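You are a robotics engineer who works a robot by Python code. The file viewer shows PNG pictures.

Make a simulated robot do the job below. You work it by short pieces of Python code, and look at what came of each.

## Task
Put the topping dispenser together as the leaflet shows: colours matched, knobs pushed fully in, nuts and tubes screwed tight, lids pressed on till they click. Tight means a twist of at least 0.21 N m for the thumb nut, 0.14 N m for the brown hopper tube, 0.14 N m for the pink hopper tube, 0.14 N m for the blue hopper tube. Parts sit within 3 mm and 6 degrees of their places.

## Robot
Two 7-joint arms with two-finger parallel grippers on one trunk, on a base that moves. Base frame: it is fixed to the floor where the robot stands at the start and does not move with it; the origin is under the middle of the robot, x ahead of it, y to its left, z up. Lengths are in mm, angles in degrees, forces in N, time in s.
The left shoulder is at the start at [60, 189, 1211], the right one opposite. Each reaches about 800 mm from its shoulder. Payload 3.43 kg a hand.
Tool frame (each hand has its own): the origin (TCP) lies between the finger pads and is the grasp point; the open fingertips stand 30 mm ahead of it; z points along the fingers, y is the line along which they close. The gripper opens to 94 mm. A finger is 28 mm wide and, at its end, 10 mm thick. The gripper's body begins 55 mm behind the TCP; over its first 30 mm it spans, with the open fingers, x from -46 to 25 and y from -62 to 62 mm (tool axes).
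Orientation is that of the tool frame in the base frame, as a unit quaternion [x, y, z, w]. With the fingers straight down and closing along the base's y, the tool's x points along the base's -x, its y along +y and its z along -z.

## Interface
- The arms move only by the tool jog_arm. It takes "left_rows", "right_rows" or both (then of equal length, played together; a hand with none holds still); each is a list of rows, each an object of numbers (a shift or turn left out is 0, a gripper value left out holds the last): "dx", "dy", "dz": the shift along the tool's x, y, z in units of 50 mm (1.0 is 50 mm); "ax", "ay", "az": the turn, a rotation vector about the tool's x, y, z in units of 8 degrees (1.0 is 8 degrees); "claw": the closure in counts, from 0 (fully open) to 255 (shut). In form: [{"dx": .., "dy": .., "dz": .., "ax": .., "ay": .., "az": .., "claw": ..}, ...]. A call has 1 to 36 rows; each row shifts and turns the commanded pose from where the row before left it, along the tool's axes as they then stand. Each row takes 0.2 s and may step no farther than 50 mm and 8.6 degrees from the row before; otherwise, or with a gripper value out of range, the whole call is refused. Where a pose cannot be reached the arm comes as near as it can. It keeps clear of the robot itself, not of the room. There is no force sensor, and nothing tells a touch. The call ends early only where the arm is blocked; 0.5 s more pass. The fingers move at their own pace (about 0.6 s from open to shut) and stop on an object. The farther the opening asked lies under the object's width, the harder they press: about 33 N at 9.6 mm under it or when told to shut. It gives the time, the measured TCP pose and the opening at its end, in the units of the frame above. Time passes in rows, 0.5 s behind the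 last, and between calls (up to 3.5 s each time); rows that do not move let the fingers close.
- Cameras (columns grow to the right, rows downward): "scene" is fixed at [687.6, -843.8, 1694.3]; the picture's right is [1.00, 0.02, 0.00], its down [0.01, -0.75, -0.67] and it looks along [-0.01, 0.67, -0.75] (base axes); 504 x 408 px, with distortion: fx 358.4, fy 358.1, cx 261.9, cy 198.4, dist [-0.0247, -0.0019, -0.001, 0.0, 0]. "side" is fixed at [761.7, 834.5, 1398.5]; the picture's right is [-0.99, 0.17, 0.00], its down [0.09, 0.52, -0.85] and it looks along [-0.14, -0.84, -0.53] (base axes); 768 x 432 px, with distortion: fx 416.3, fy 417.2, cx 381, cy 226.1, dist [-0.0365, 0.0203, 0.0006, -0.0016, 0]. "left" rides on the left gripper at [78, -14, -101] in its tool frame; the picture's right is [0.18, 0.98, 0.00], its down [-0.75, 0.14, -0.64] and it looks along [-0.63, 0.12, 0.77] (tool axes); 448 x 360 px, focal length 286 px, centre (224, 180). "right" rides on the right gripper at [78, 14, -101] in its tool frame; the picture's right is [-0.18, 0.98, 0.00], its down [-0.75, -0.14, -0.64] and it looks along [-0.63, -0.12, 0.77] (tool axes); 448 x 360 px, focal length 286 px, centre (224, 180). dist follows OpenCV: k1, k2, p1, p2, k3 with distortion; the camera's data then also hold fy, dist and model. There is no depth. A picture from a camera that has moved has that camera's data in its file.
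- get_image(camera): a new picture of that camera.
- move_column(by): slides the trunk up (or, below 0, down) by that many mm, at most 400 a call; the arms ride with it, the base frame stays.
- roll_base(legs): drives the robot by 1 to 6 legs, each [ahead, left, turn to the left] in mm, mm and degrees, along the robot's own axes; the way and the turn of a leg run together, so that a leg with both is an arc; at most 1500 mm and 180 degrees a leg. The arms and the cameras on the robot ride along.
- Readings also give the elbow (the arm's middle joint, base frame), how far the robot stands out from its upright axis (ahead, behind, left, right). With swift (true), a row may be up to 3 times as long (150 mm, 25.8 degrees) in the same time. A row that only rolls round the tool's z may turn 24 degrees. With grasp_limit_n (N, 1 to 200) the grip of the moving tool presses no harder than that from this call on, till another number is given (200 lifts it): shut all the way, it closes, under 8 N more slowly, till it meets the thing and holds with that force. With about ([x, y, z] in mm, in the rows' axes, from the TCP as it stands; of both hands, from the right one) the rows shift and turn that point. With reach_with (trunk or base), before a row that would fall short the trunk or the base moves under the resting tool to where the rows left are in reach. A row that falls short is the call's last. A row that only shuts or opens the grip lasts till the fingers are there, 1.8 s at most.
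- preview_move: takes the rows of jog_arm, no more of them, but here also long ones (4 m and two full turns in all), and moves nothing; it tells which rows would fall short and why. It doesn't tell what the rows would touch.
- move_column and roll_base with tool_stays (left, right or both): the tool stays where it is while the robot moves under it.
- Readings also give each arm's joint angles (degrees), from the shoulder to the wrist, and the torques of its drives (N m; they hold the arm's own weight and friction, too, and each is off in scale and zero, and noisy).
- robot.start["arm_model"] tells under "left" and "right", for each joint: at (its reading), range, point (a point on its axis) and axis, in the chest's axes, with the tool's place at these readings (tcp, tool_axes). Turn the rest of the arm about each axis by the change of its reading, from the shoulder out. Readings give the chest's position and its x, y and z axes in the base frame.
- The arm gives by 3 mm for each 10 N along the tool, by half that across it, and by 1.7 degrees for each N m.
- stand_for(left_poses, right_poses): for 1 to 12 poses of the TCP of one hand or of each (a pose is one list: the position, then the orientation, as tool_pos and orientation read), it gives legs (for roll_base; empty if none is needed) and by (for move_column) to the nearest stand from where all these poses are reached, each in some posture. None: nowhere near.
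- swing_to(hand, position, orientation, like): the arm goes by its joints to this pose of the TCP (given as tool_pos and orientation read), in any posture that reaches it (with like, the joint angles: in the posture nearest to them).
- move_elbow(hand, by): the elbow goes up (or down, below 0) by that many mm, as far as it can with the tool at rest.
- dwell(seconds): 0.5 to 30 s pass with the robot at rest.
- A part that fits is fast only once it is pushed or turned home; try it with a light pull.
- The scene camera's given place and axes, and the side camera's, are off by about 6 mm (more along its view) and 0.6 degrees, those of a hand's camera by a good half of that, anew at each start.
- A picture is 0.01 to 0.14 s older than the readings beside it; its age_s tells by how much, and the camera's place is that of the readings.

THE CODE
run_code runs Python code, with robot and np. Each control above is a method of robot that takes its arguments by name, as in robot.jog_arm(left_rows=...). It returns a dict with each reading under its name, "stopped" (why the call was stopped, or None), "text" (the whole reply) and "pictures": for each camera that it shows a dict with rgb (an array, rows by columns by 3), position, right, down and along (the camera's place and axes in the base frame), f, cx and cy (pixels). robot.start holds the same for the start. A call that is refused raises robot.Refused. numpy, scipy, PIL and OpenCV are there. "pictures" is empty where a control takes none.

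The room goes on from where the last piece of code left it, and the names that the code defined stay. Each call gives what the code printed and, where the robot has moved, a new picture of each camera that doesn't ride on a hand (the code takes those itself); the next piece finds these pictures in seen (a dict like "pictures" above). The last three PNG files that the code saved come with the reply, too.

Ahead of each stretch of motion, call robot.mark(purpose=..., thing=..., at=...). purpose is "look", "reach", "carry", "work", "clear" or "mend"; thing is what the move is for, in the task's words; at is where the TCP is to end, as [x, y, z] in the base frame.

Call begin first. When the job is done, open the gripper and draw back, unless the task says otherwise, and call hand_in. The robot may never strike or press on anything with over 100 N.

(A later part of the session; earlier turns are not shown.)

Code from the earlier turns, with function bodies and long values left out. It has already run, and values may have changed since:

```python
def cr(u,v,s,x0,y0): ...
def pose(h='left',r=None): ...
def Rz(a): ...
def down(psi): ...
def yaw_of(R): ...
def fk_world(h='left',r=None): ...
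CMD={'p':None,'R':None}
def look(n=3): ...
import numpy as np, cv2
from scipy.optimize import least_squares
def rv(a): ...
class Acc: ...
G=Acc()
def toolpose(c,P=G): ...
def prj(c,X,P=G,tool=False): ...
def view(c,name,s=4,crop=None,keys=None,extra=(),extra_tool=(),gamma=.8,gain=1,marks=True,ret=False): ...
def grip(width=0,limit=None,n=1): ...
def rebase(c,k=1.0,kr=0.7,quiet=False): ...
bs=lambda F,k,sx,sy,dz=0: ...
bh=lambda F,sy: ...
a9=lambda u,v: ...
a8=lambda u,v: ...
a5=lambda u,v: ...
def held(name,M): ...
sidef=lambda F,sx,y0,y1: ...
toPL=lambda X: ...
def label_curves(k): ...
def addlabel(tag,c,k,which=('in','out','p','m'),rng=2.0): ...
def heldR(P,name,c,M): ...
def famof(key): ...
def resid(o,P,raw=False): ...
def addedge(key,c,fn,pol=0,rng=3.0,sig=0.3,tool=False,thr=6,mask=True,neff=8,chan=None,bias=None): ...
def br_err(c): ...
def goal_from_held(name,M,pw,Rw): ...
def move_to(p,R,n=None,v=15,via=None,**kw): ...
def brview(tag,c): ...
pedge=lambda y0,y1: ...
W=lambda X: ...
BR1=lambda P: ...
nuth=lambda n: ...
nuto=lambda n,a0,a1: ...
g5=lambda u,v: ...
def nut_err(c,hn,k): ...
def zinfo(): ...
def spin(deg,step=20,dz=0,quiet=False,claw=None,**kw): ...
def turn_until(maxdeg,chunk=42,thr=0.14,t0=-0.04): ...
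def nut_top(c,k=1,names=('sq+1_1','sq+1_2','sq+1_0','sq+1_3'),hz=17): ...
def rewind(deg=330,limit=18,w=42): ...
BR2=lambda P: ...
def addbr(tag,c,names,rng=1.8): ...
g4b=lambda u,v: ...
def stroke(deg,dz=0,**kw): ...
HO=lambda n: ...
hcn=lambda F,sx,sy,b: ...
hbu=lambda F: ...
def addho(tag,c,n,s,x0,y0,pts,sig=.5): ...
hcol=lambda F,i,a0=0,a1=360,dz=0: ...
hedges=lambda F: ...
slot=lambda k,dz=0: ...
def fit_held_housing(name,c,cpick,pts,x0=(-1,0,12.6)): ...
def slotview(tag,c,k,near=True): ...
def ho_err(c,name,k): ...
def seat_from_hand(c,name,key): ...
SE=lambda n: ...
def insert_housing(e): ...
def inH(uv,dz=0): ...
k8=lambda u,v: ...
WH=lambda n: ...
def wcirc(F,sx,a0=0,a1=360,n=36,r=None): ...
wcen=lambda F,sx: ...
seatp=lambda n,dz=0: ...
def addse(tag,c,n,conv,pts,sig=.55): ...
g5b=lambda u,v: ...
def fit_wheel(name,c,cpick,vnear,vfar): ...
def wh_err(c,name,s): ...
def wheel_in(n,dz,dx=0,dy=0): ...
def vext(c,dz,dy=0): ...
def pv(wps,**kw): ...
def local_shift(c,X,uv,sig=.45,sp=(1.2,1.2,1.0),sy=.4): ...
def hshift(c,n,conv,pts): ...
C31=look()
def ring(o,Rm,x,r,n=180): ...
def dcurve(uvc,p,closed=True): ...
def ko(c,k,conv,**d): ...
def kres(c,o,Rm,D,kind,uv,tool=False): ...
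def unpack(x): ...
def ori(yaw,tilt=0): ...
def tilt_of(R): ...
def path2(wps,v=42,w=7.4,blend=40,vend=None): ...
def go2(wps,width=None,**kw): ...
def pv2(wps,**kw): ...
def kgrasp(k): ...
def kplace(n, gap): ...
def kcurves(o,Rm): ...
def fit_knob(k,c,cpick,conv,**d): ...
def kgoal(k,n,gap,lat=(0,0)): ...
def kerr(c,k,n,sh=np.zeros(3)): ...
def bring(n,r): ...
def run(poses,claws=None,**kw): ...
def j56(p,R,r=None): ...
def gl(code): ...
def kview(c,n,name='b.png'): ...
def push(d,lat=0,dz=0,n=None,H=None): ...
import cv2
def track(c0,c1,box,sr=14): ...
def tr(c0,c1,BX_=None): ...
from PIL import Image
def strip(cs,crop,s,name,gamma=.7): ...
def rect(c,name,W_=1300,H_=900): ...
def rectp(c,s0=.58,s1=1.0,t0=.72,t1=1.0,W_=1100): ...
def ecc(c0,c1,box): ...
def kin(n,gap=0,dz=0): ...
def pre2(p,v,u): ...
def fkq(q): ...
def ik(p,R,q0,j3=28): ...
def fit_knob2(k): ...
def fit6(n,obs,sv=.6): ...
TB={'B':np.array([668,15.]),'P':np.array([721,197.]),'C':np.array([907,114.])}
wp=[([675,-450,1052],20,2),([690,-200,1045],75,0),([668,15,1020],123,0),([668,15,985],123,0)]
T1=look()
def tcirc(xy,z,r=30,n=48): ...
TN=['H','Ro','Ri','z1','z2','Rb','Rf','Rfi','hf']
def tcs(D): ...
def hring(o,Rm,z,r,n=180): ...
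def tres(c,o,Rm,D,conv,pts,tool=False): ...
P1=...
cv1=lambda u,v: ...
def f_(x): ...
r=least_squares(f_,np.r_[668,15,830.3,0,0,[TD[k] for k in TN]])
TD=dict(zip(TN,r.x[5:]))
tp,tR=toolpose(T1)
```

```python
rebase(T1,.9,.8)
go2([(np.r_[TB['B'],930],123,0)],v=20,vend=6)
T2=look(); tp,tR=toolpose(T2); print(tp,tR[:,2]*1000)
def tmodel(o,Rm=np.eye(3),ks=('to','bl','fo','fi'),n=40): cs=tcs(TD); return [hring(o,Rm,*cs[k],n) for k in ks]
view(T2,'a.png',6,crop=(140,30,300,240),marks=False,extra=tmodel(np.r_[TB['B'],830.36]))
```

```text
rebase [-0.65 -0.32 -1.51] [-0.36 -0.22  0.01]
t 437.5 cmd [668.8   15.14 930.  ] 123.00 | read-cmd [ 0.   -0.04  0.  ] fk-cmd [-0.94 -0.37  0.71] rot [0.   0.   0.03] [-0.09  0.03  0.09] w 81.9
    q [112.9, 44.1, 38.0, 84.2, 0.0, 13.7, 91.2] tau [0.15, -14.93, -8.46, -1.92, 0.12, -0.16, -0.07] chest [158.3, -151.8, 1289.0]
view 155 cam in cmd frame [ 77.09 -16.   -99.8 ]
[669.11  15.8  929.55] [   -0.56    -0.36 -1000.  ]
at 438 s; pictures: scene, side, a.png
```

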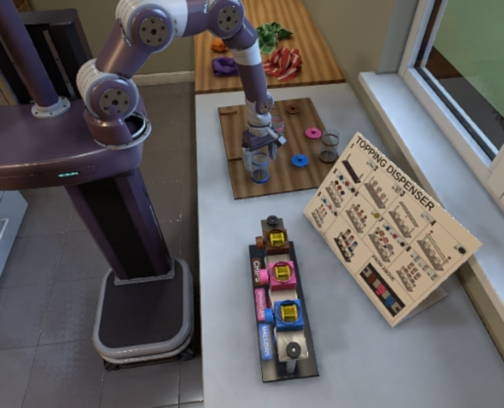

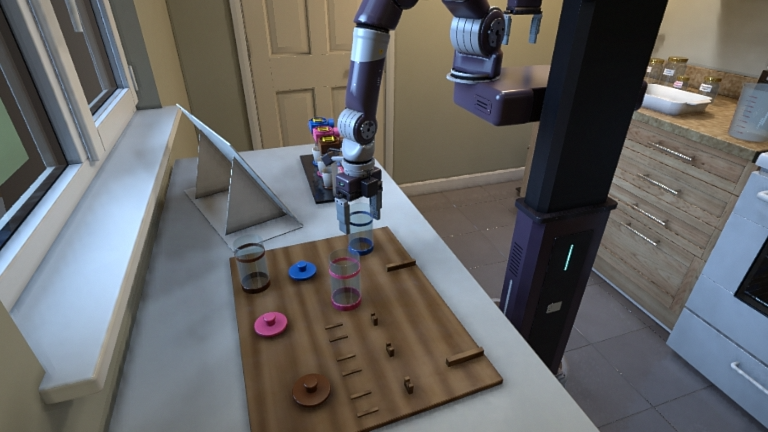

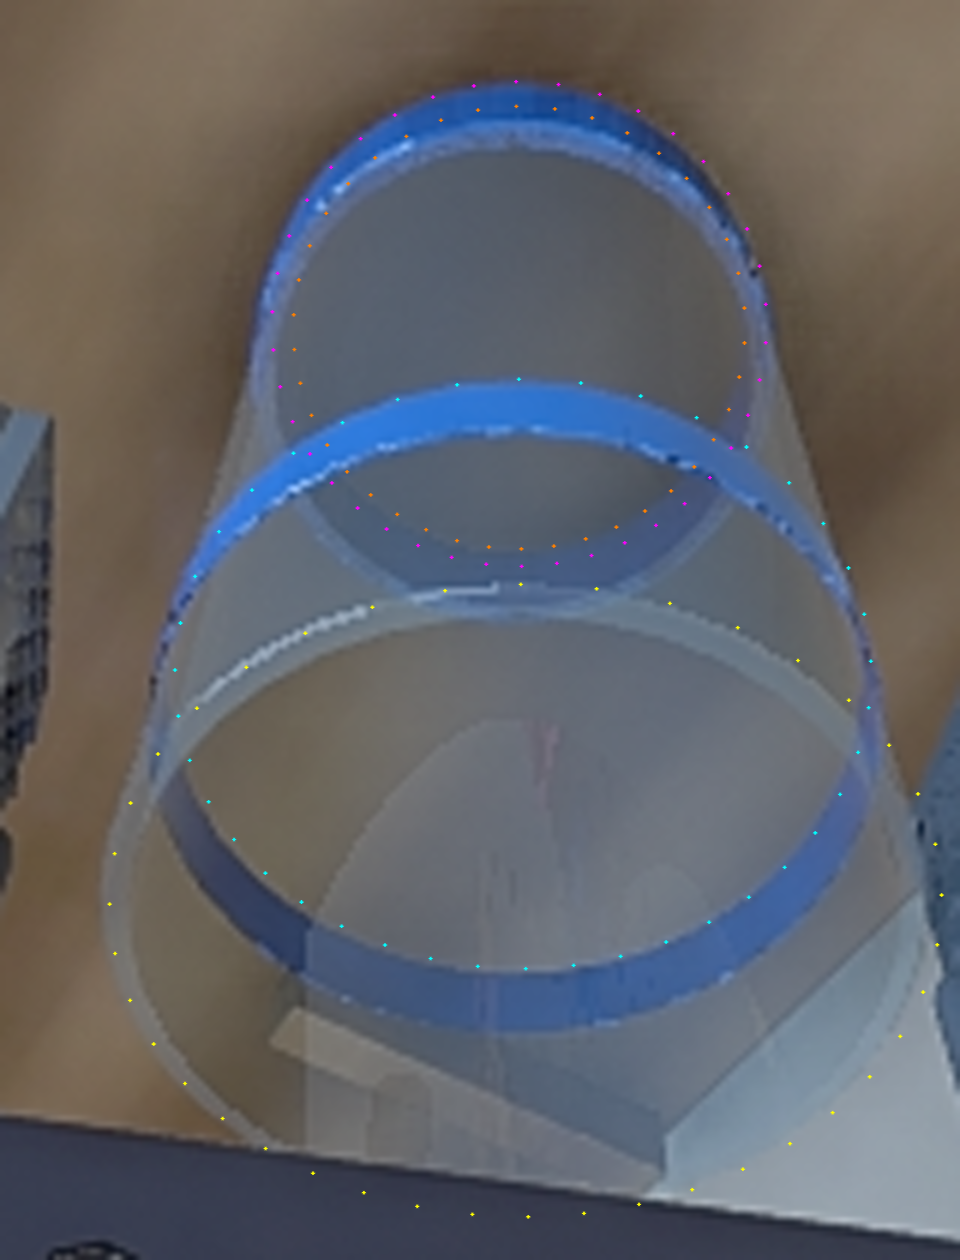

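```python
M_dn=np.diag([-1.,1,-1])
def fit_tube_tool(c,conv,pts,z0,free=False,stilt=.15,sz=.7):
    def un(x): return x[:3],rv([x[3],x[4],0])@M_dn
    def f_(x):
        D=dict(TD)
        if free: D.update(zip(TN,x[5:]))
        return np.r_[tres(c,*un(x),D,conv,pts,tool=True)/.35,(x[2]-z0)/sz,x[3:5]/stilt,(x[5:]-[TD[k] for k in TN])/.5 if free else []]
    r=least_squares(f_,np.r_[0,0,z0,0,0,[TD[k] for k in TN] if free else []]); o,Rm=un(r.x)
    print('foot',o,'top',o+Rm[:,2]*TD['H'],'tilt',r.x[3:5],'rms',np.sqrt((r.fun**2).mean()),r.x[5:] if free else ''); return o,Rm
P2=dict(to=[(520,584),(101,900),(925,900),(200,1108),(860,1075)],ti=[(130,900)],bl=[(515,381),(350,420),(680,420),(525,972),(305,912),(745,902)],bu=[(515,430),(525,1034),(305,975),(745,968)],fo=[(510,84),(360,138),(670,140)],fti=[(510,147)])
o,Rm=fit_tube_tool(T2,lambda u,v:cr(u,v,6,140,30),P2,tp[2]-830.36,free=True)
```

```text
foot [-0.05  0.14 99.22] top [  0.08  -0.1  -11.68] tilt [-0.13 -0.06] rms 0.6678455058939371 [110.77  29.44  27.37  80.58  88.93  29.56  29.87  27.42  14.43]
at 438 s; pictures: none, as the robot has not moved
```

```python
grip(0,18)
T3=look()
sB_=np.r_[G['sB'][:2],0]+Rz(7)@np.array([.9,0,0])
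robot.mark(purpose='carry',thing='blue hopper tube onto the blue housing',at=[float(sB_[0]),float(sB_[1]),1080.])
wp=[([669,15,1010],123,0),([680,-120,1108],123,0),([715,-400,1108],123,0),([sB_[0],sB_[1],1104],123,0),([sB_[0],sB_[1],1094],123,0)]
print(pv2(wp,blend=70))
go2(wp,blend=70,vend=7)
T4=look(); tp,tR=toolpose(T4); print(tp,tR[:,2]*1000)
view(T3,'a.png',5,crop=(140,30,300,240),marks=False,extra_tool=tmodel(o,Rm))
view(T4,'b.png',7,crop=(150,20,300,170),marks=False,extra_tool=tmodel(o,Rm,('fo','fi')),extra=hedges(SE('sB'))+[hcol(SE('sB'),0)(G)])
```

```text
t 439.1 cmd [668.8   15.14 930.  ] 123.00 | read-cmd [ 0.4  -0.54  0.  ] fk-cmd [-0.6  -0.89  0.68] rot [0.01 0.26 0.03] [-0.2   0.21  0.09] w 58.4
    q [112.8, 44.2, 37.9, 84.1, 0.0, 14.0, 91.3] tau [-0.06, -14.97, -8.21, -1.7, 0.15, -0.06, -0.08] chest [158.4, -151.7, 1289.0]
view 156 cam in cmd frame [  78.46  -15.35 -100.5 ]
(18, 'every row is in reach')
t 444.2 cmd [ 737.57 -529.54 1094.  ] 123.00 | read-cmd [ 2.03  0.54 -1.6 ] fk-cmd [ 0.6   1.04 -1.  ] rot [0.05 0.1  0.03] [ 0.06 -0.01  0.03] w 58.4
    q [39.0, 49.2, 15.1, 61.6, -0.1, 54.1, 165.1] tau [-0.18, -17.68, -11.26, -4.8, 0.01, -0.01, 0.0] chest [158.1, -153.7, 1287.3]
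view 157 cam in cmd frame [  78.32  -17.86 -100.  ]
[ 739.86 -528.33 1092.68] [   -1.55     0.46 -1000.  ]
at 444 s; pictures: scene, side, a.png, b.png
```

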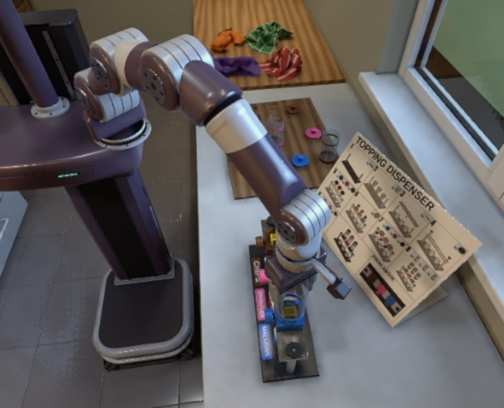

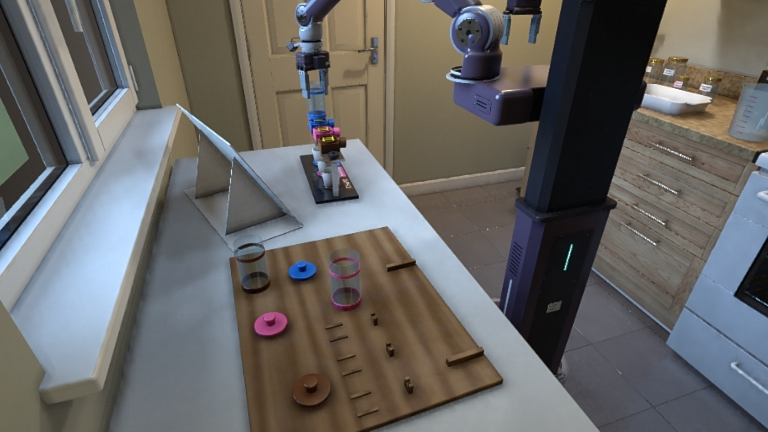

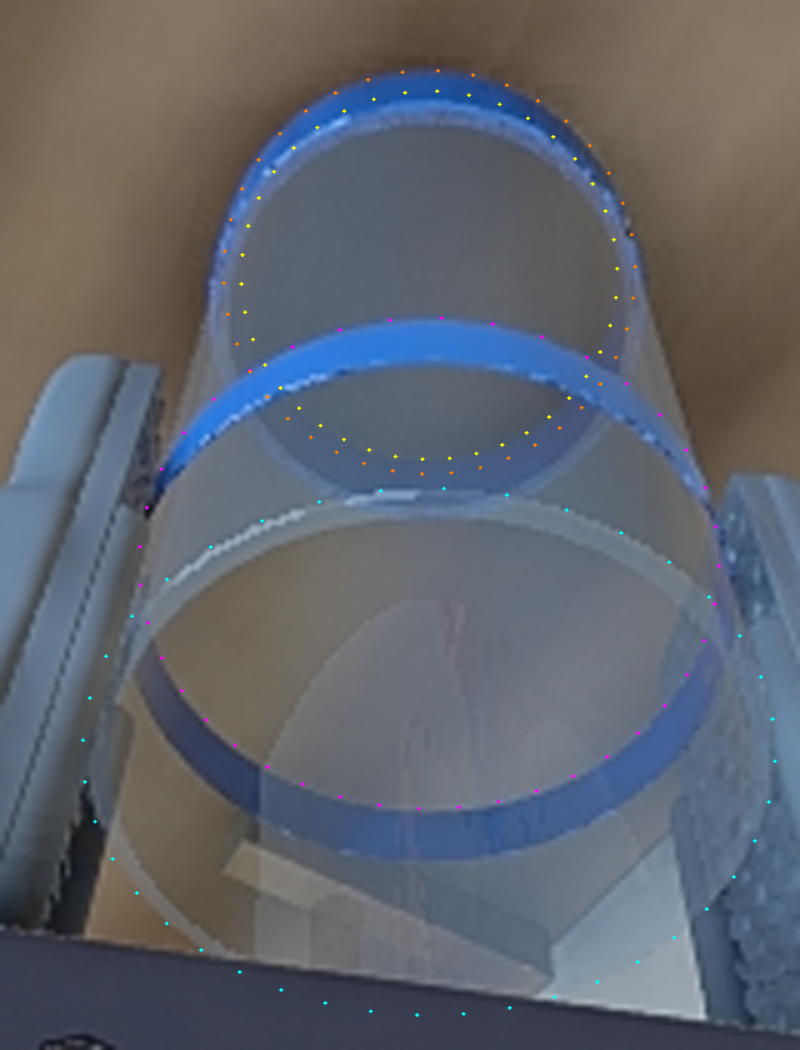

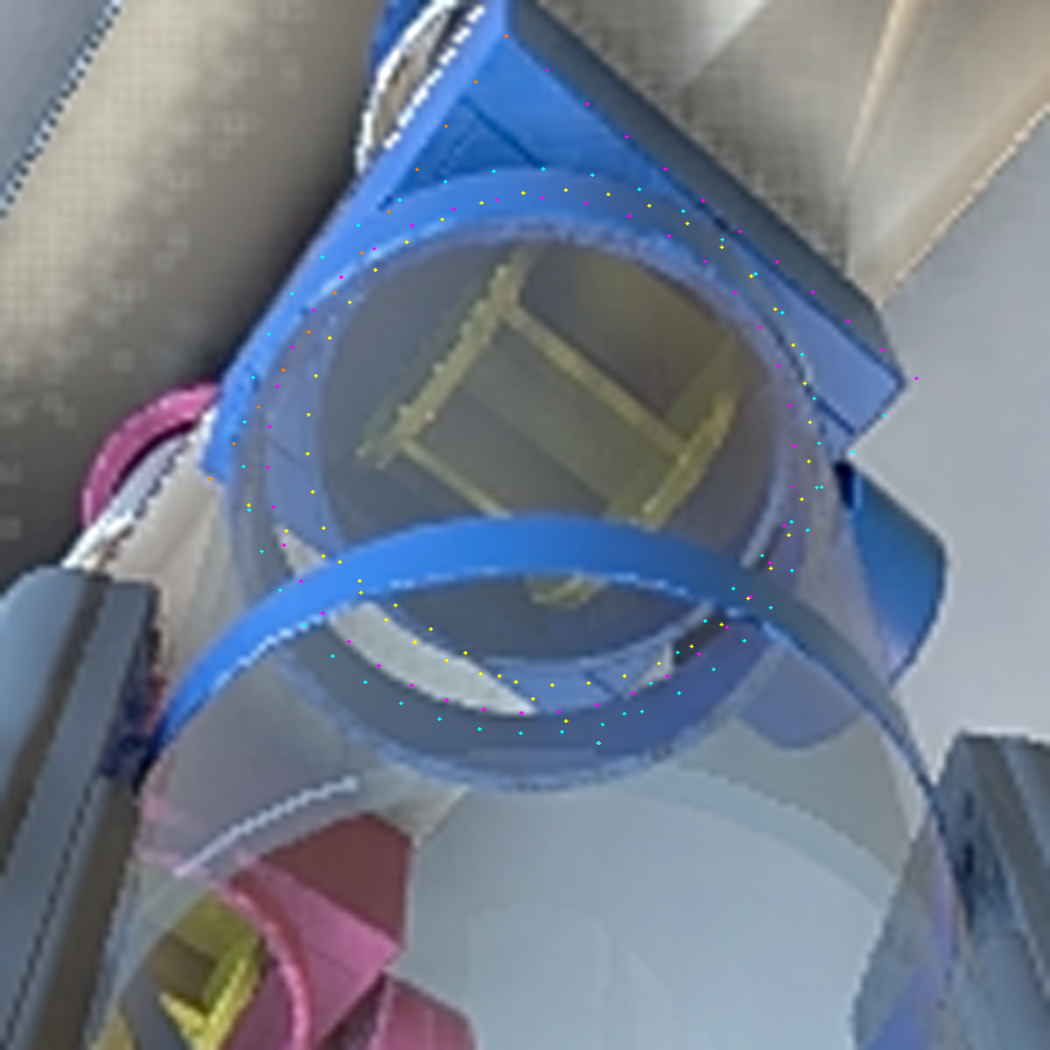

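```python
cv4=lambda u,v:cr(u,v,7,150,20)
oT,RT=fit_tube_tool(T4,cv4,dict(fo=[(530,168),(400,197),(660,195)],bl=[(550,516),(350,562),(740,570),(200,685),(900,715)],bu=[(550,570)],ft=[(535,792),(380,747),(690,745)],fi=[(530,714),(400,676)]),99.25,sz=.4)
s=hshift(T4,'sB',cv4,{(1,-1,0):(512,36),(-1,-1,0):(904,381),(1,1,0):(203,470),(-1,-1,1):(880,304)})
def terr(c,n,o,s=np.zeros(4)):
    p,R=toolpose(c); e=p+R@o-seatp(n)-s[:3]; print('foot - housing top centre',e,'tool axis lean',R[:2,2]*1000); return e
e=terr(T4,'sB',oT,s)
view(T4,'b.png',7,crop=(150,20,300,170),marks=False,extra=[x+s[:3] for x in hedges(SE('sB'))]+[hcol(SE('sB'),0)(G)+s[:3],hcol(SE('sB'),1)(G)+s[:3]])
view(C31,'a.png',8,crop=(170,70,290,185),marks=False,extra=[hcol(SE('sB'),0)(G),hcol(SE('sB'),1)(G)]+hedges(SE('sB')))
```

```text
foot [ -0.08   0.43 100.15] top [ -0.48   0.7  -10.75] tilt [0.14 0.21] rms 1.8853037032442748 
shift [ 0.02  0.42 -0.69 -0.9 ] res px [-0.7 -0.1  0.9  0.3  0.3  0.3 -0.5 -0.4]
foot - housing top centre [ 2.61  0.77 15.74] tool axis lean [-1.55  0.46]
at 444 s; pictures: b.png, a.png
```

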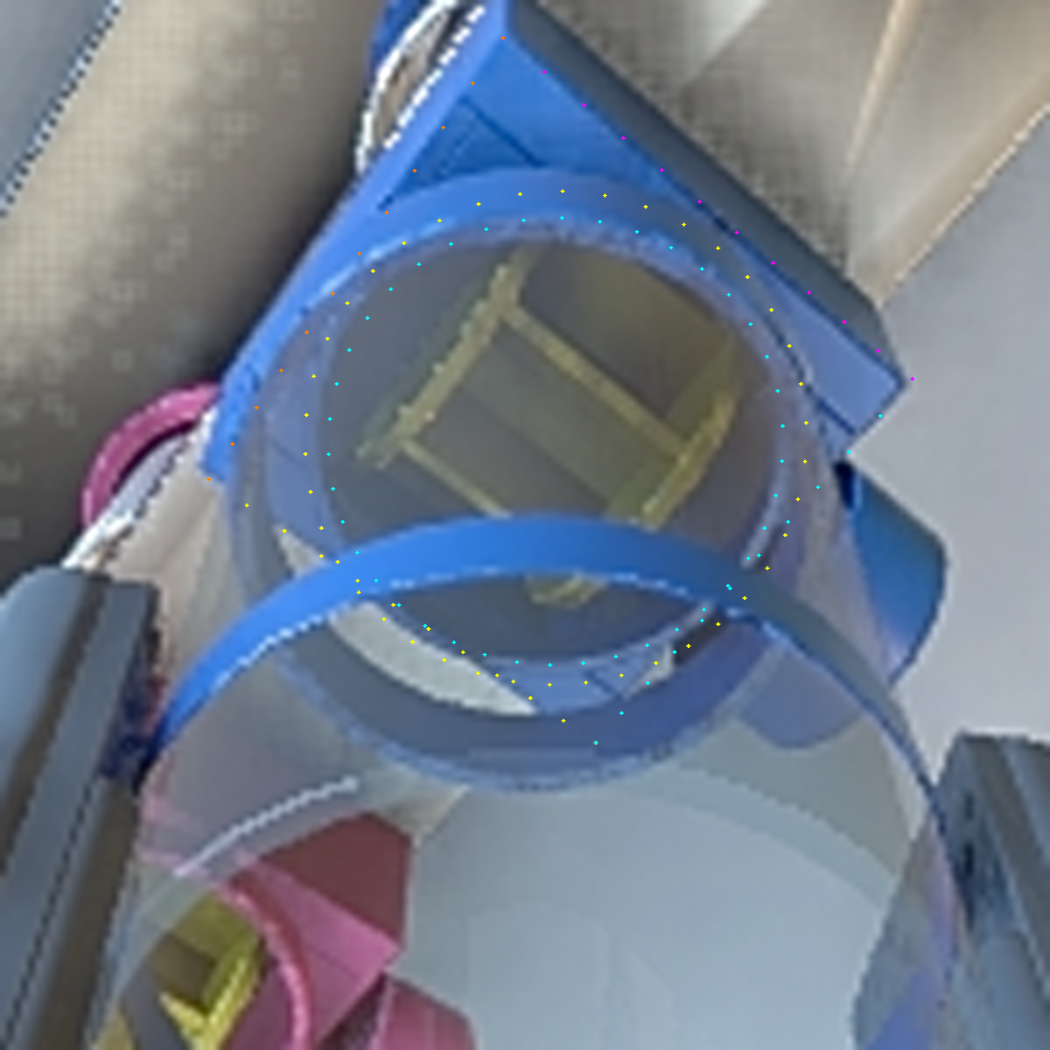

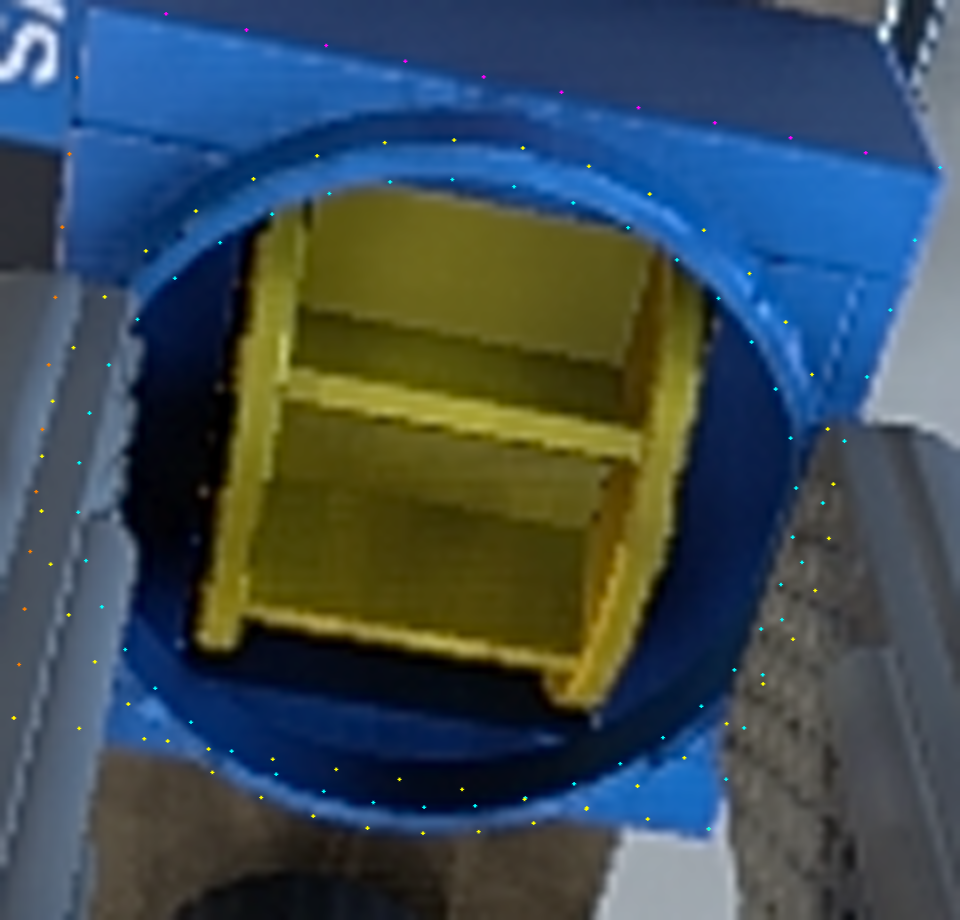

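```python
def enh(c,name,s,crop,clip=3.0):
    im=np.asarray(c['rgb']).astype(np.float32); x0_,y0_,x1_,y1_=crop
    a=cv2.resize(im[y0_:y1_,x0_:x1_],None,fx=s,fy=s,interpolation=cv2.INTER_CUBIC)
    m=cv2.GaussianBlur(a,(0,0),s*10); o_=np.clip(128+(m-128)*.6+(a-m)*clip,0,255); Image.fromarray(o_.astype(np.uint8)).save(name)
enh(T4,'a.png',10,(175,20,285,135),2.5)
```

```text
at 444 s; pictures: a.png
```

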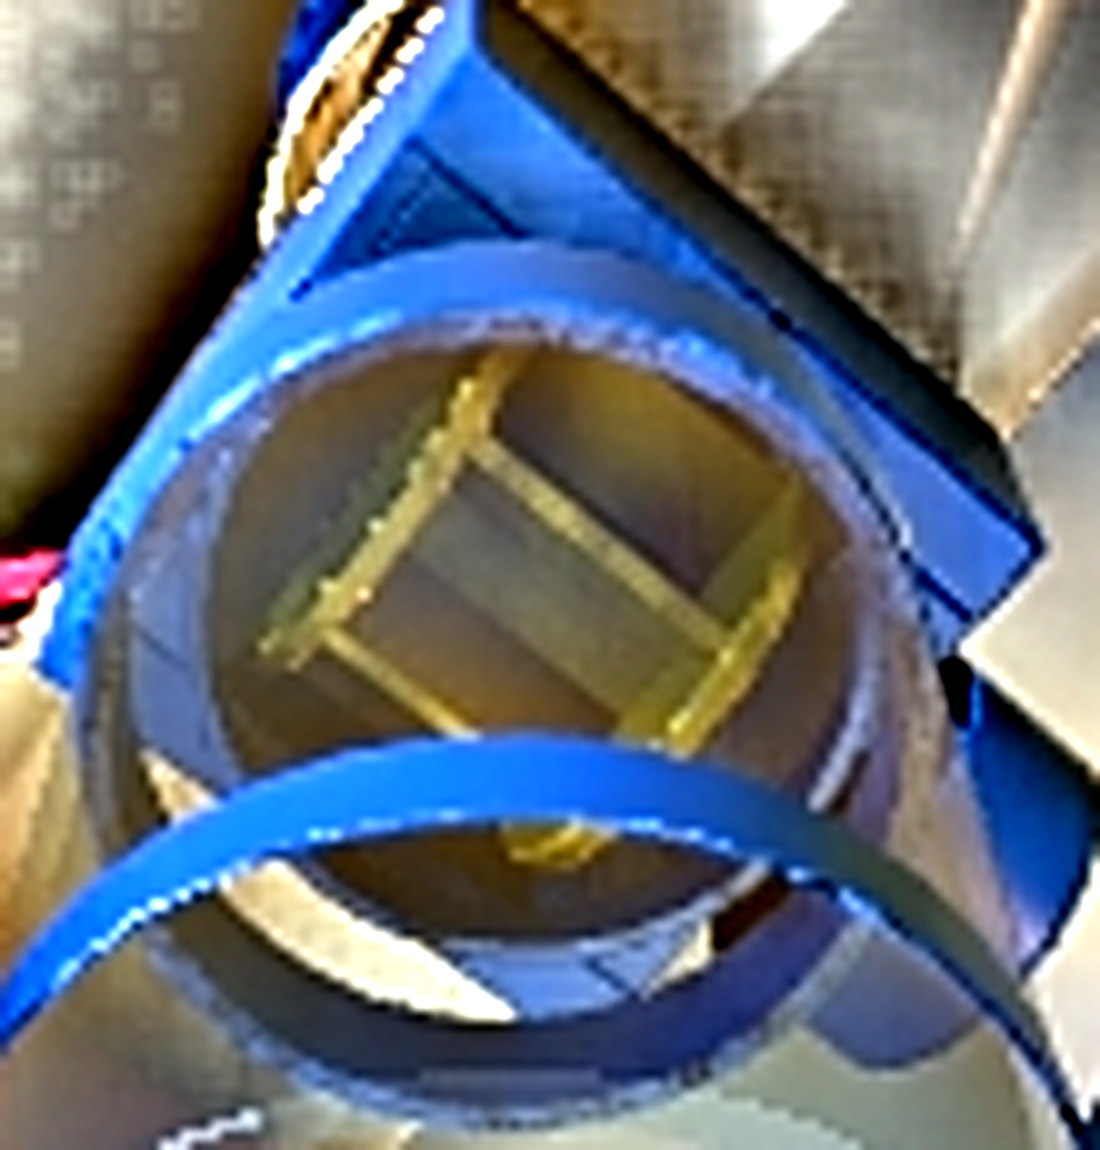

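```python
def hfit(c,n,conv,corners,col,ri=24.6,sz=.8):
    m=seatp(n)
    def f_(x):
        r=[]
        for k,uv in corners.items(): r+=list((prj(c,np.array([(hcn(SE(n),*k)(G)-m)@Rz(x[3]).T+m+x[:3]]))[0]-conv(*uv))/.5)
        uv=prj(c,hring(m+x[:3],np.eye(3),8,x[4])); r+=[dcurve(uv,np.array(conv(*p),float))/.35 for p in col]
        return np.r_[r,x[:3]/[1.6,1.6,sz],x[3]/1.2,(x[4]-ri)/.25]
    r=least_squares(f_,np.r_[0,0,0,0,ri]); print('housing shift',r.x,'rms',np.sqrt((r.fun**2).mean())); return r.x
cv=lambda u,v:cr(u,v,10,175,20)
s=hfit(T4,'sB',cv,{(1,-1,0):(478,50),(-1,-1,0):(1040,546),(1,1,0):(30,668),(-1,-1,1):(1002,432)},[(209,620),(218,520),(240,450),(225,730),(330,875),(430,925),(530,941),(630,928),(740,875),(820,770),(855,650)])
oT,RT=fit_tube_tool(T4,cv,dict(fo=[(530,240),(400,262),(660,262),(300,305)],fi=[(520,1022),(330,965),(250,905),(640,1000)],ft=[(520,1132),(300,1085),(740,1062)],bl=[(545,734),(300,772),(800,795)],bu=[(545,818)]),99.25,sz=.4)
e=terr(T4,'sB',oT,s)
```

```text
housing shift [ 1.19  0.5  -0.61 -1.63 24.69] rms 1.1800736315703155
foot [-0.02  0.73 99.8 ] top [  0.04   0.65 -11.1 ] tilt [-0.04 -0.03] rms 1.2762937812268573 
foot - housing top centre [ 1.22  0.48 16.02] tool axis lean [-1.55  0.46]
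at 444 s; pictures: none, as the robot has not moved
```

```python
from scipy.ndimage import map_coordinates, gaussian_filter
def edge_pts(c,X,Xin,tool,rng=2.5,thr=5):
    """strongest colour edge along the normal at each model point"""
    im=gaussian_filter(np.asarray(c['rgb'],float),(.5,.5,0)); uv=prj(c,X,tool=tool); tg=prj(c,Xin,tool=tool)-uv; tg/=np.linalg.norm(tg,axis=1)[:,None]; nn=np.stack([-tg[:,1],tg[:,0]],1)
    ts=np.arange(-rng,rng+.01,.25); out=[]
    for p,n_,t_ in zip(uv,nn,tg):
        if not(3<p[0]<444 and 3<p[1]<356): continue
        prof=0
        for w_ in(-1,0,1):
            q=p+w_*t_+ts[:,None]*n_; prof=prof+np.stack([map_coordinates(im[...,k],[q[:,1],q[:,0]],order=3,mode='nearest') for k in range(3)],1)/3
        g_=np.linalg.norm(np.gradient(prof,.25,axis=0),axis=1); i=np.argmax(g_)
        if 0<i<len(ts)-1 and g_[i]>thr:
            d_=(g_[i-1]-g_[i+1])/(2*(g_[i-1]-2*g_[i]+g_[i+1])); out.append(p+n_*(ts[i]+.25*d_))
    return out
def arc(o,Rm,z,r,a0,a1,n,da=0):
    t=np.radians(np.linspace(a0,a1,n)+da); return o+np.stack([r*np.cos(t),r*np.sin(t),np.full(n,z)],1)@Rm.T
ARCS=dict(bl=[(110,255),(-60,40)],bu=[(115,250),(-60,40)],fo=[(120,250)],ft=[(-60,40)])   # 180 deg is the side towards the camera
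def auto_tube(c,o,Rm,z0,arcs=None,free=False,sz=.4,stilt=.2,it=2,rng=2.5):
    cs=tcs(TD); x=np.r_[o,0,0]
    for _ in range(it):
        pts={k:[tuple(p) for a0,a1 in aa for p in edge_pts(c,arc(o,Rm,*cs[k],a0,a1,22),arc(o,Rm,*cs[k],a0,a1,22,1),True,rng)] for k,aa in (arcs or ARCS).items()}
        def f_(x):
            D=dict(TD)
            if free: D.update(zip(TN,x[5:]))
            e_=tres(c,x[:3],rv([x[3],x[4],0])@M_dn,D,lambda u,v:(u,v),pts,tool=True)/.3; e_=np.sign(e_)*np.sqrt(np.log1p(e_**2))*.5
            return np.r_[e_,(x[2]-z0)/sz,x[3:5]/stilt,(x[5:]-[TD[k] for k in TN])/.4 if free else []]
        r=least_squares(f_,np.r_[x[:5],[TD[k] for k in TN] if free else []]); x=r.x; o,Rm=x[:3],rv([x[3],x[4],0])@M_dn
    e_=tres(c,o,Rm,dict(TD,**(dict(zip(TN,x[5:])) if free else {})),lambda u,v:(u,v),pts,tool=True)
    print('foot',o,'tilt',x[3:5],'n',len(e_),'median px',np.median(np.abs(e_)).round(2),x[5:] if free else ''); return o,Rm,x
print(cr(5,5,10,0,0))
o0=np.array([0,0,99.25]); _,_,x2=auto_tube(T2,o0,M_dn,99.2,free=True,sz=.3,stilt=.08)
TD.update(zip(TN,x2[5:]))
for c in (T2,T3,T4): oT,RT,_=auto_tube(c,o0,M_dn,99.2)
e=terr(T4,'sB',oT,s)
```

```text
(0.050000000000000044, 0.050000000000000044)
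foot [ 0.08 -0.17 99.21] tilt [0.02 0.01] n 122 median px 0.19 [110.9   29.53  27.27  80.46  88.92  29.6   29.8   27.36  14.4 ]
foot [ 0.07 -0.22 99.22] tilt [0.05 0.01] n 115 median px 0.2 
foot [-0.1  -0.24 99.19] tilt [ 0.18 -0.03] n 117 median px 0.18 
foot [ 0.16 -0.04 99.72] tilt [0.06 0.12] n 117 median px 0.28 
foot - housing top centre [ 1.96  0.75 16.09] tool axis lean [-1.55  0.46]
at 444 s; pictures: none, as the robot has not moved
```

```python
def auto_col(c,n,s0,arcs,rng=2.0,ri=24.6,corners=None,conv=None):
    m=seatp(n); x=np.r_[s0[:3],0,ri]; ya=yaw_of(toolpose(c)[1]); Rm=Rz(ya)
    for _ in range(2):
        pts=[p for a0,a1 in arcs for p in edge_pts(c,arc(m+x[:3],Rm,8,x[4],a0,a1,14),arc(m+x[:3],Rm,8,x[4],a0,a1,14,1),False,rng,thr=3)]
        def f_(x):
            uv=prj(c,hring(m+x[:3],np.eye(3),8,x[4])); e_=np.array([dcurve(uv,p) for p in pts])/.3; r=list(np.sign(e_)*np.sqrt(np.log1p(e_**2))*.6)
            for k,uv in (corners or {}).items(): r+=list((prj(c,np.array([(hcn(SE(n),*k)(G)-m)@Rz(x[3]).T+m+x[:3]]))[0]-conv(*uv))/.6)
            return np.r_[r,x[:3]/[1.6,1.6,.8],x[3]/1.2,(x[4]-ri)/.25]
        x=least_squares(f_,x).x
    print('collar shift',x,len(pts)); return x,np.array(pts)
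s2,cp_=auto_col(T4,'sB',s,[(-110,-65),(-25,45),(65,100)],corners={(1,-1,0):(478,50),(-1,-1,0):(1040,546),(1,1,0):(30,668),(-1,-1,1):(1002,432)},conv=cv)
e=terr(T4,'sB',oT,s2)
view(T4,'b.png',10,crop=(175,20,285,135),marks=False,gamma=1,extra=[hring(seatp('sB')+s2[:3],np.eye(3),8,s2[4],48)],extra_tool=tmodel(oT,RT,('fo','fi','ft','bl')))
```

```text
collar shift [ 1.07  0.52 -0.29 -1.52 24.69] 36
foot - housing top centre [ 2.07  0.73 15.76] tool axis lean [-1.55  0.46]
at 444 s; pictures: b.png
```

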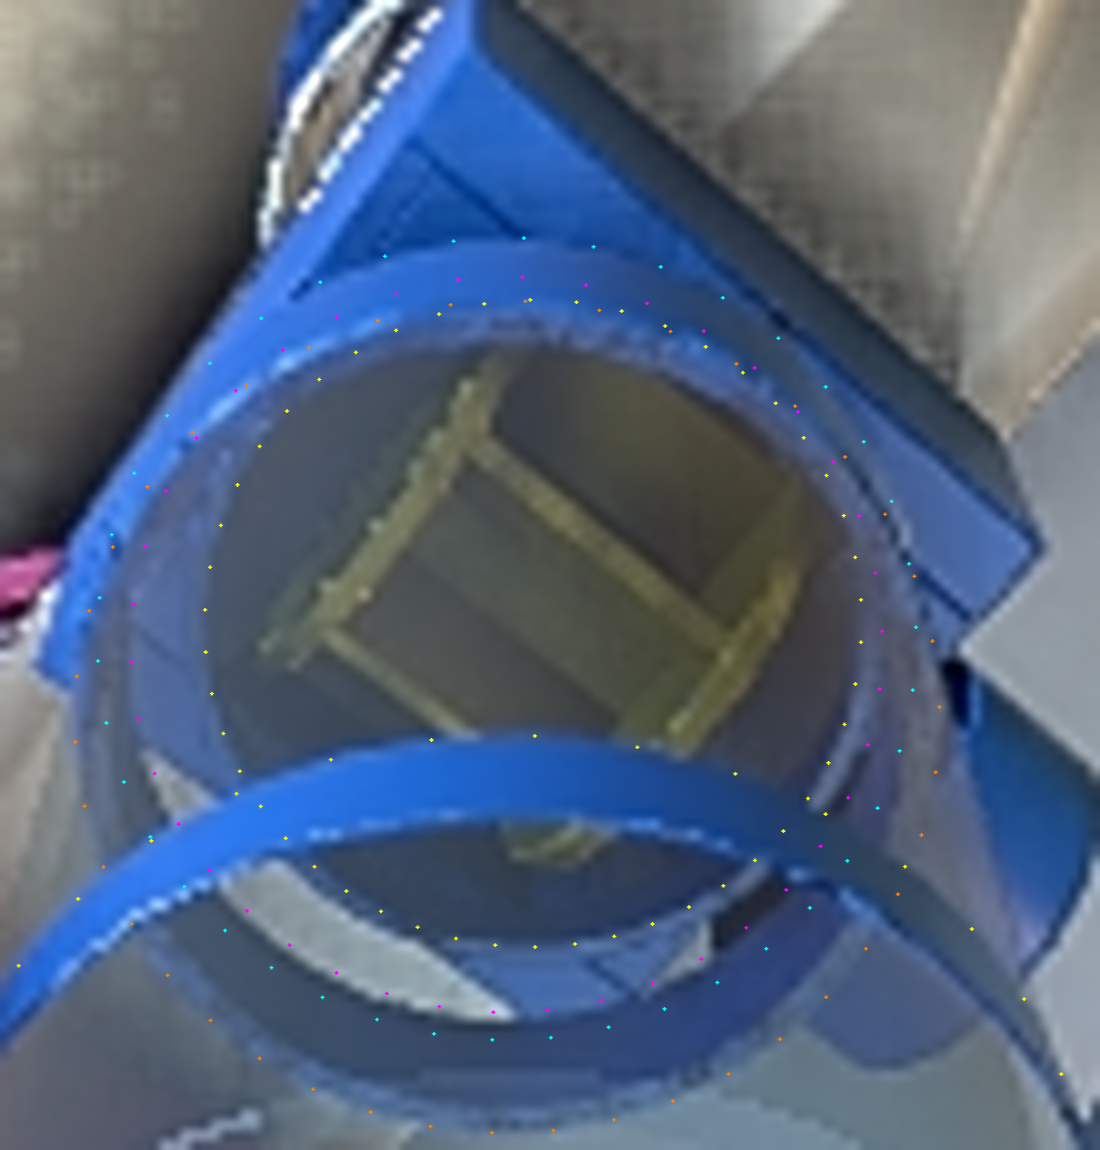

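```python
move_to(CMD['p']-np.array([1.7,.6,e[2]-10]),CMD['R'],n=4)
T5=look()
oT,RT,_=auto_tube(T5,oT,RT,99.4)
s3,_=auto_col(T5,'sB',s2,[(-110,-65),(-25,45),(65,100)])
e=terr(T5,'sB',oT,s3)
view(T5,'b.png',10,crop=(175,20,285,135),marks=False,gamma=1,extra=[hring(seatp('sB')+s3[:3],np.eye(3),8,s3[4],48)],extra_tool=tmodel(oT,RT,('fo','fi')))
```

```text
t 445.4 cmd [ 735.87 -530.14 1088.24] 123.00 | read-cmd [ 1.23  0.34 -1.64] fk-cmd [ 0.45  0.71 -1.22] rot [0.05 0.1  0.03] [ 0.07 -0.01 -0.07] w 58.4
    q [38.8, 49.5, 15.5, 61.7, -0.1, 53.3, 165.2] tau [0.23, -18.46, -10.85, -4.32, 0.09, -0.16, -0.07] chest [158.1, -153.9, 1287.3]
view 158 cam in cmd frame [ 76.91 -17.34 -99.26]
foot [ 0.12  0.11 99.81] tilt [-0.02  0.11] n 115 median px 0.23 
collar shift [ 1.52  0.95 -0.39  0.   24.31] 21
foot - housing top centre [-0.95 -0.01  9.67] tool axis lean [-1.    1.22]
at 445 s; pictures: scene, side, b.png
```

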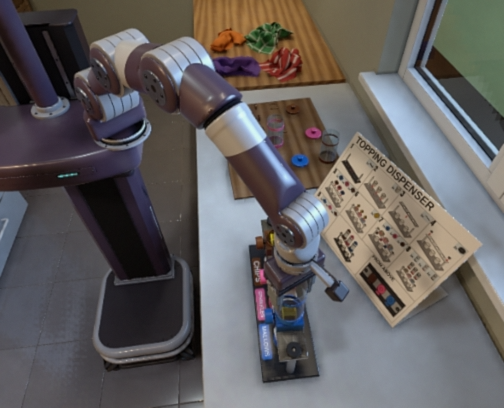

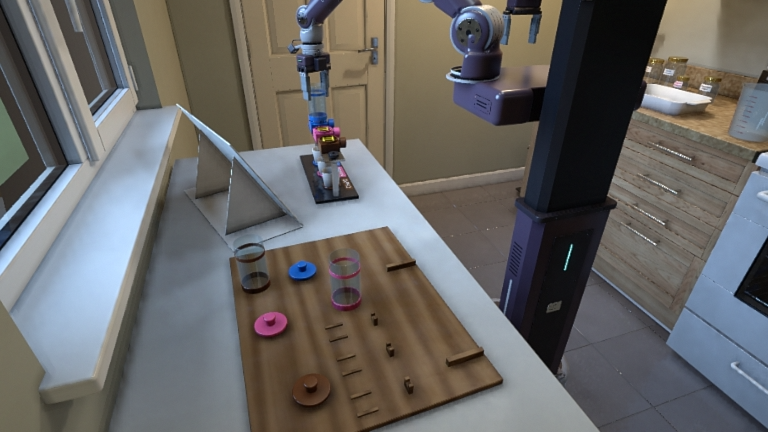

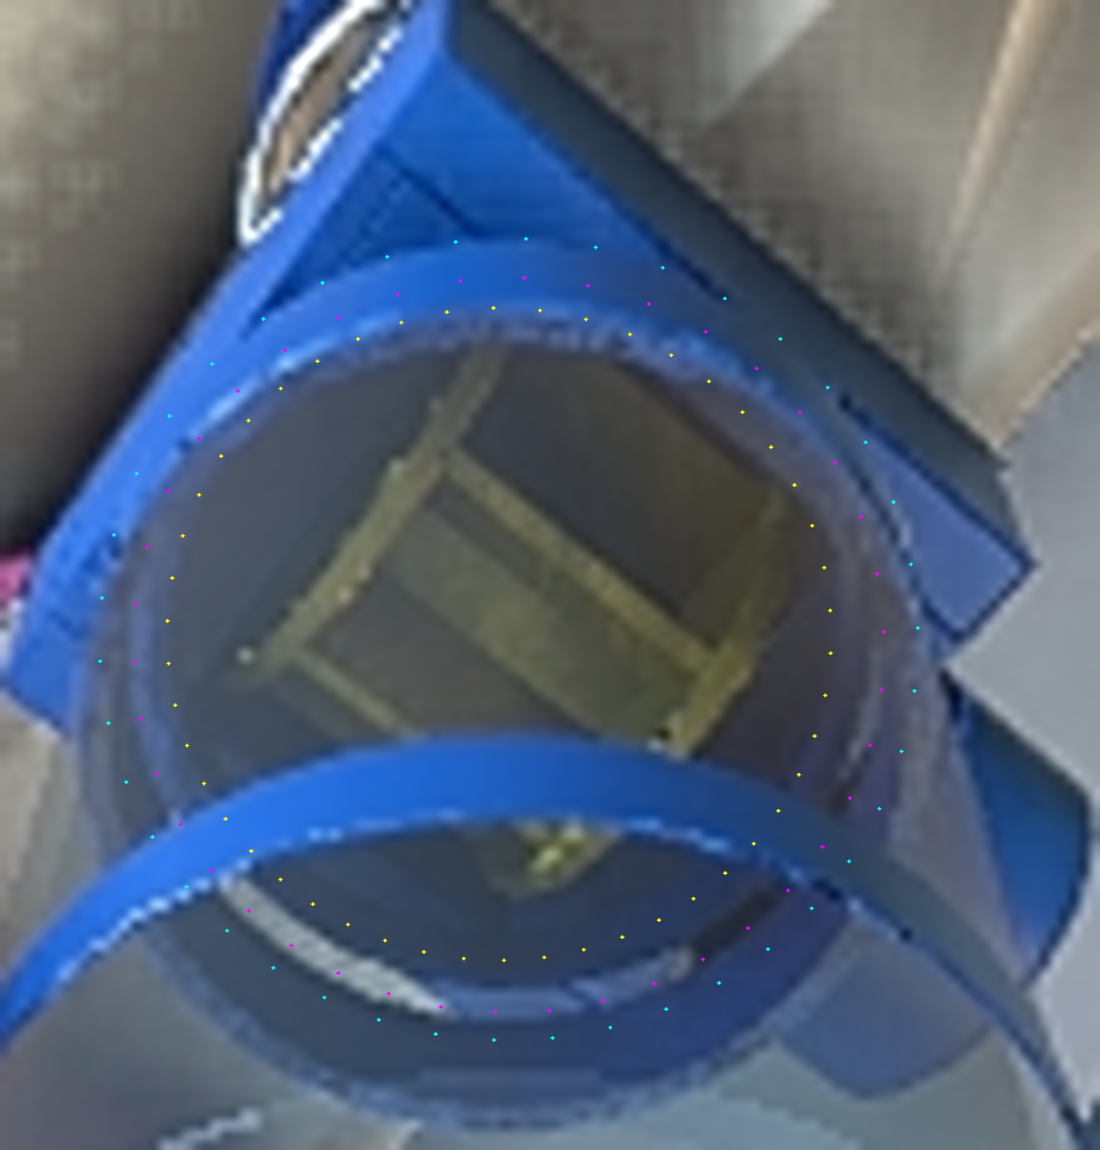

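```python
s3=hfit(T5,'sB',cv,{(1,-1,0):(447,55),(-1,-1,0):(1034,566),(1,1,0):(-3,690)},[(500,987),(400,972),(330,945),(260,893),(620,975),(700,940),(760,890)],ri=26.8)
e=terr(T5,'sB',oT,s3)
s3b=hfit(T5,'sB',cv,{(1,-1,0):(447,55),(-1,-1,0):(1034,566),(1,1,0):(-3,690)},[]); terr(T5,'sB',oT,s3b)
s2b=hfit(T4,'sB',cv,{(1,-1,0):(478,50),(-1,-1,0):(1040,546),(1,1,0):(30,668)},[]); terr(T4,'sB',oT,s2b)
enh(T5,'a.png',10,(175,20,285,135),3.5)
```

```text
housing shift [ 0.31  0.94 -0.7  -1.38 26.42] rms 0.758846748454605
foot - housing top centre [ 0.25 -0.    9.98] tool axis lean [-1.    1.22]
housing shift [ 0.28  0.97 -0.05 -1.39 24.6 ] rms 0.5205849154491075
foot - housing top centre [ 0.28 -0.04  9.33] tool axis lean [-1.    1.22]
housing shift [ 0.85  0.68 -0.35 -1.5  24.6 ] rms 0.7631413754265189
foot - housing top centre [ 2.14  0.51 15.74] tool axis lean [-1.55  0.46]
at 445 s; pictures: a.png
```

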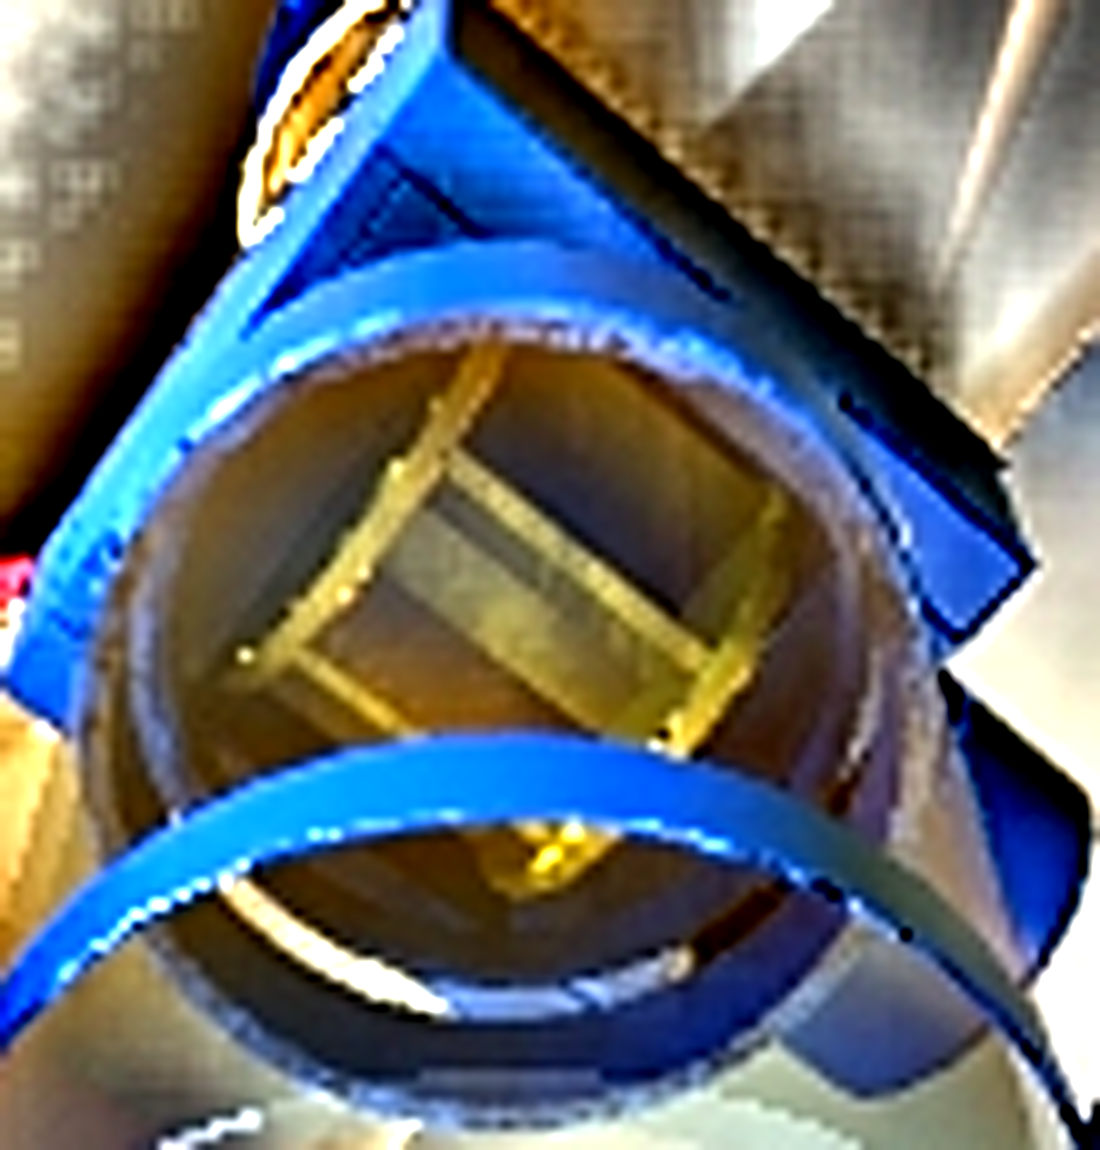

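```python
def lower(dz,dxy=(0,0),n=3,**kw):
    r=move_to(CMD['p']+np.array([dxy[0],dxy[1],-dz]),CMD['R'],n=n,quiet=True,**kw); p,R=pose(); p2,R2=fk_world()
    print('t',r['time'],'cmd z %.1f'%CMD['p'][2],'dev',(p+p2)/2-CMD['p'],'tau',r['left_joint torques'],'w',r['left_gripper_width']); return r
r=lower(5,(-.15,0)); T6=look(); terr(T6,'sB',oT,s3)
BT=dict(corner=(205,20,232,38),c2=(262,62,284,88),band=(205,92,250,106),knob=(270,88,290,120))
tr(T5,T6,BT)
if r['left_joint torques'][1]<-17.2:
    r=lower(3); T7=look(); terr(T7,'sB',oT,s3); tr(T5,T7,BT)
view(look(),'b.png',7,crop=(150,10,300,160),marks=False,gamma=.9)
```

```text
t 446.3 cmd z 1083.2 dev [0.65 0.58 0.13] tau [-0.47, -17.11, -10.26, -4.31, 0.2, -0.34, -0.06] w 58.4
view 159 cam in cmd frame [  77.94  -17.09 -101.06]
foot - housing top centre [-0.   -0.25  6.63] tool axis lean [-1.17  2.25]
{'corner': (-0.5, 0.5, 0.98), 'c2': (0.5, 2.0, 0.98), 'band': (1.25, 0.0, 0.95), 'knob': (0.5, 2.0, 1.0)}
view 160 cam in cmd frame [  77.94  -17.09 -101.06]
at 446 s; pictures: scene, side, b.png
```

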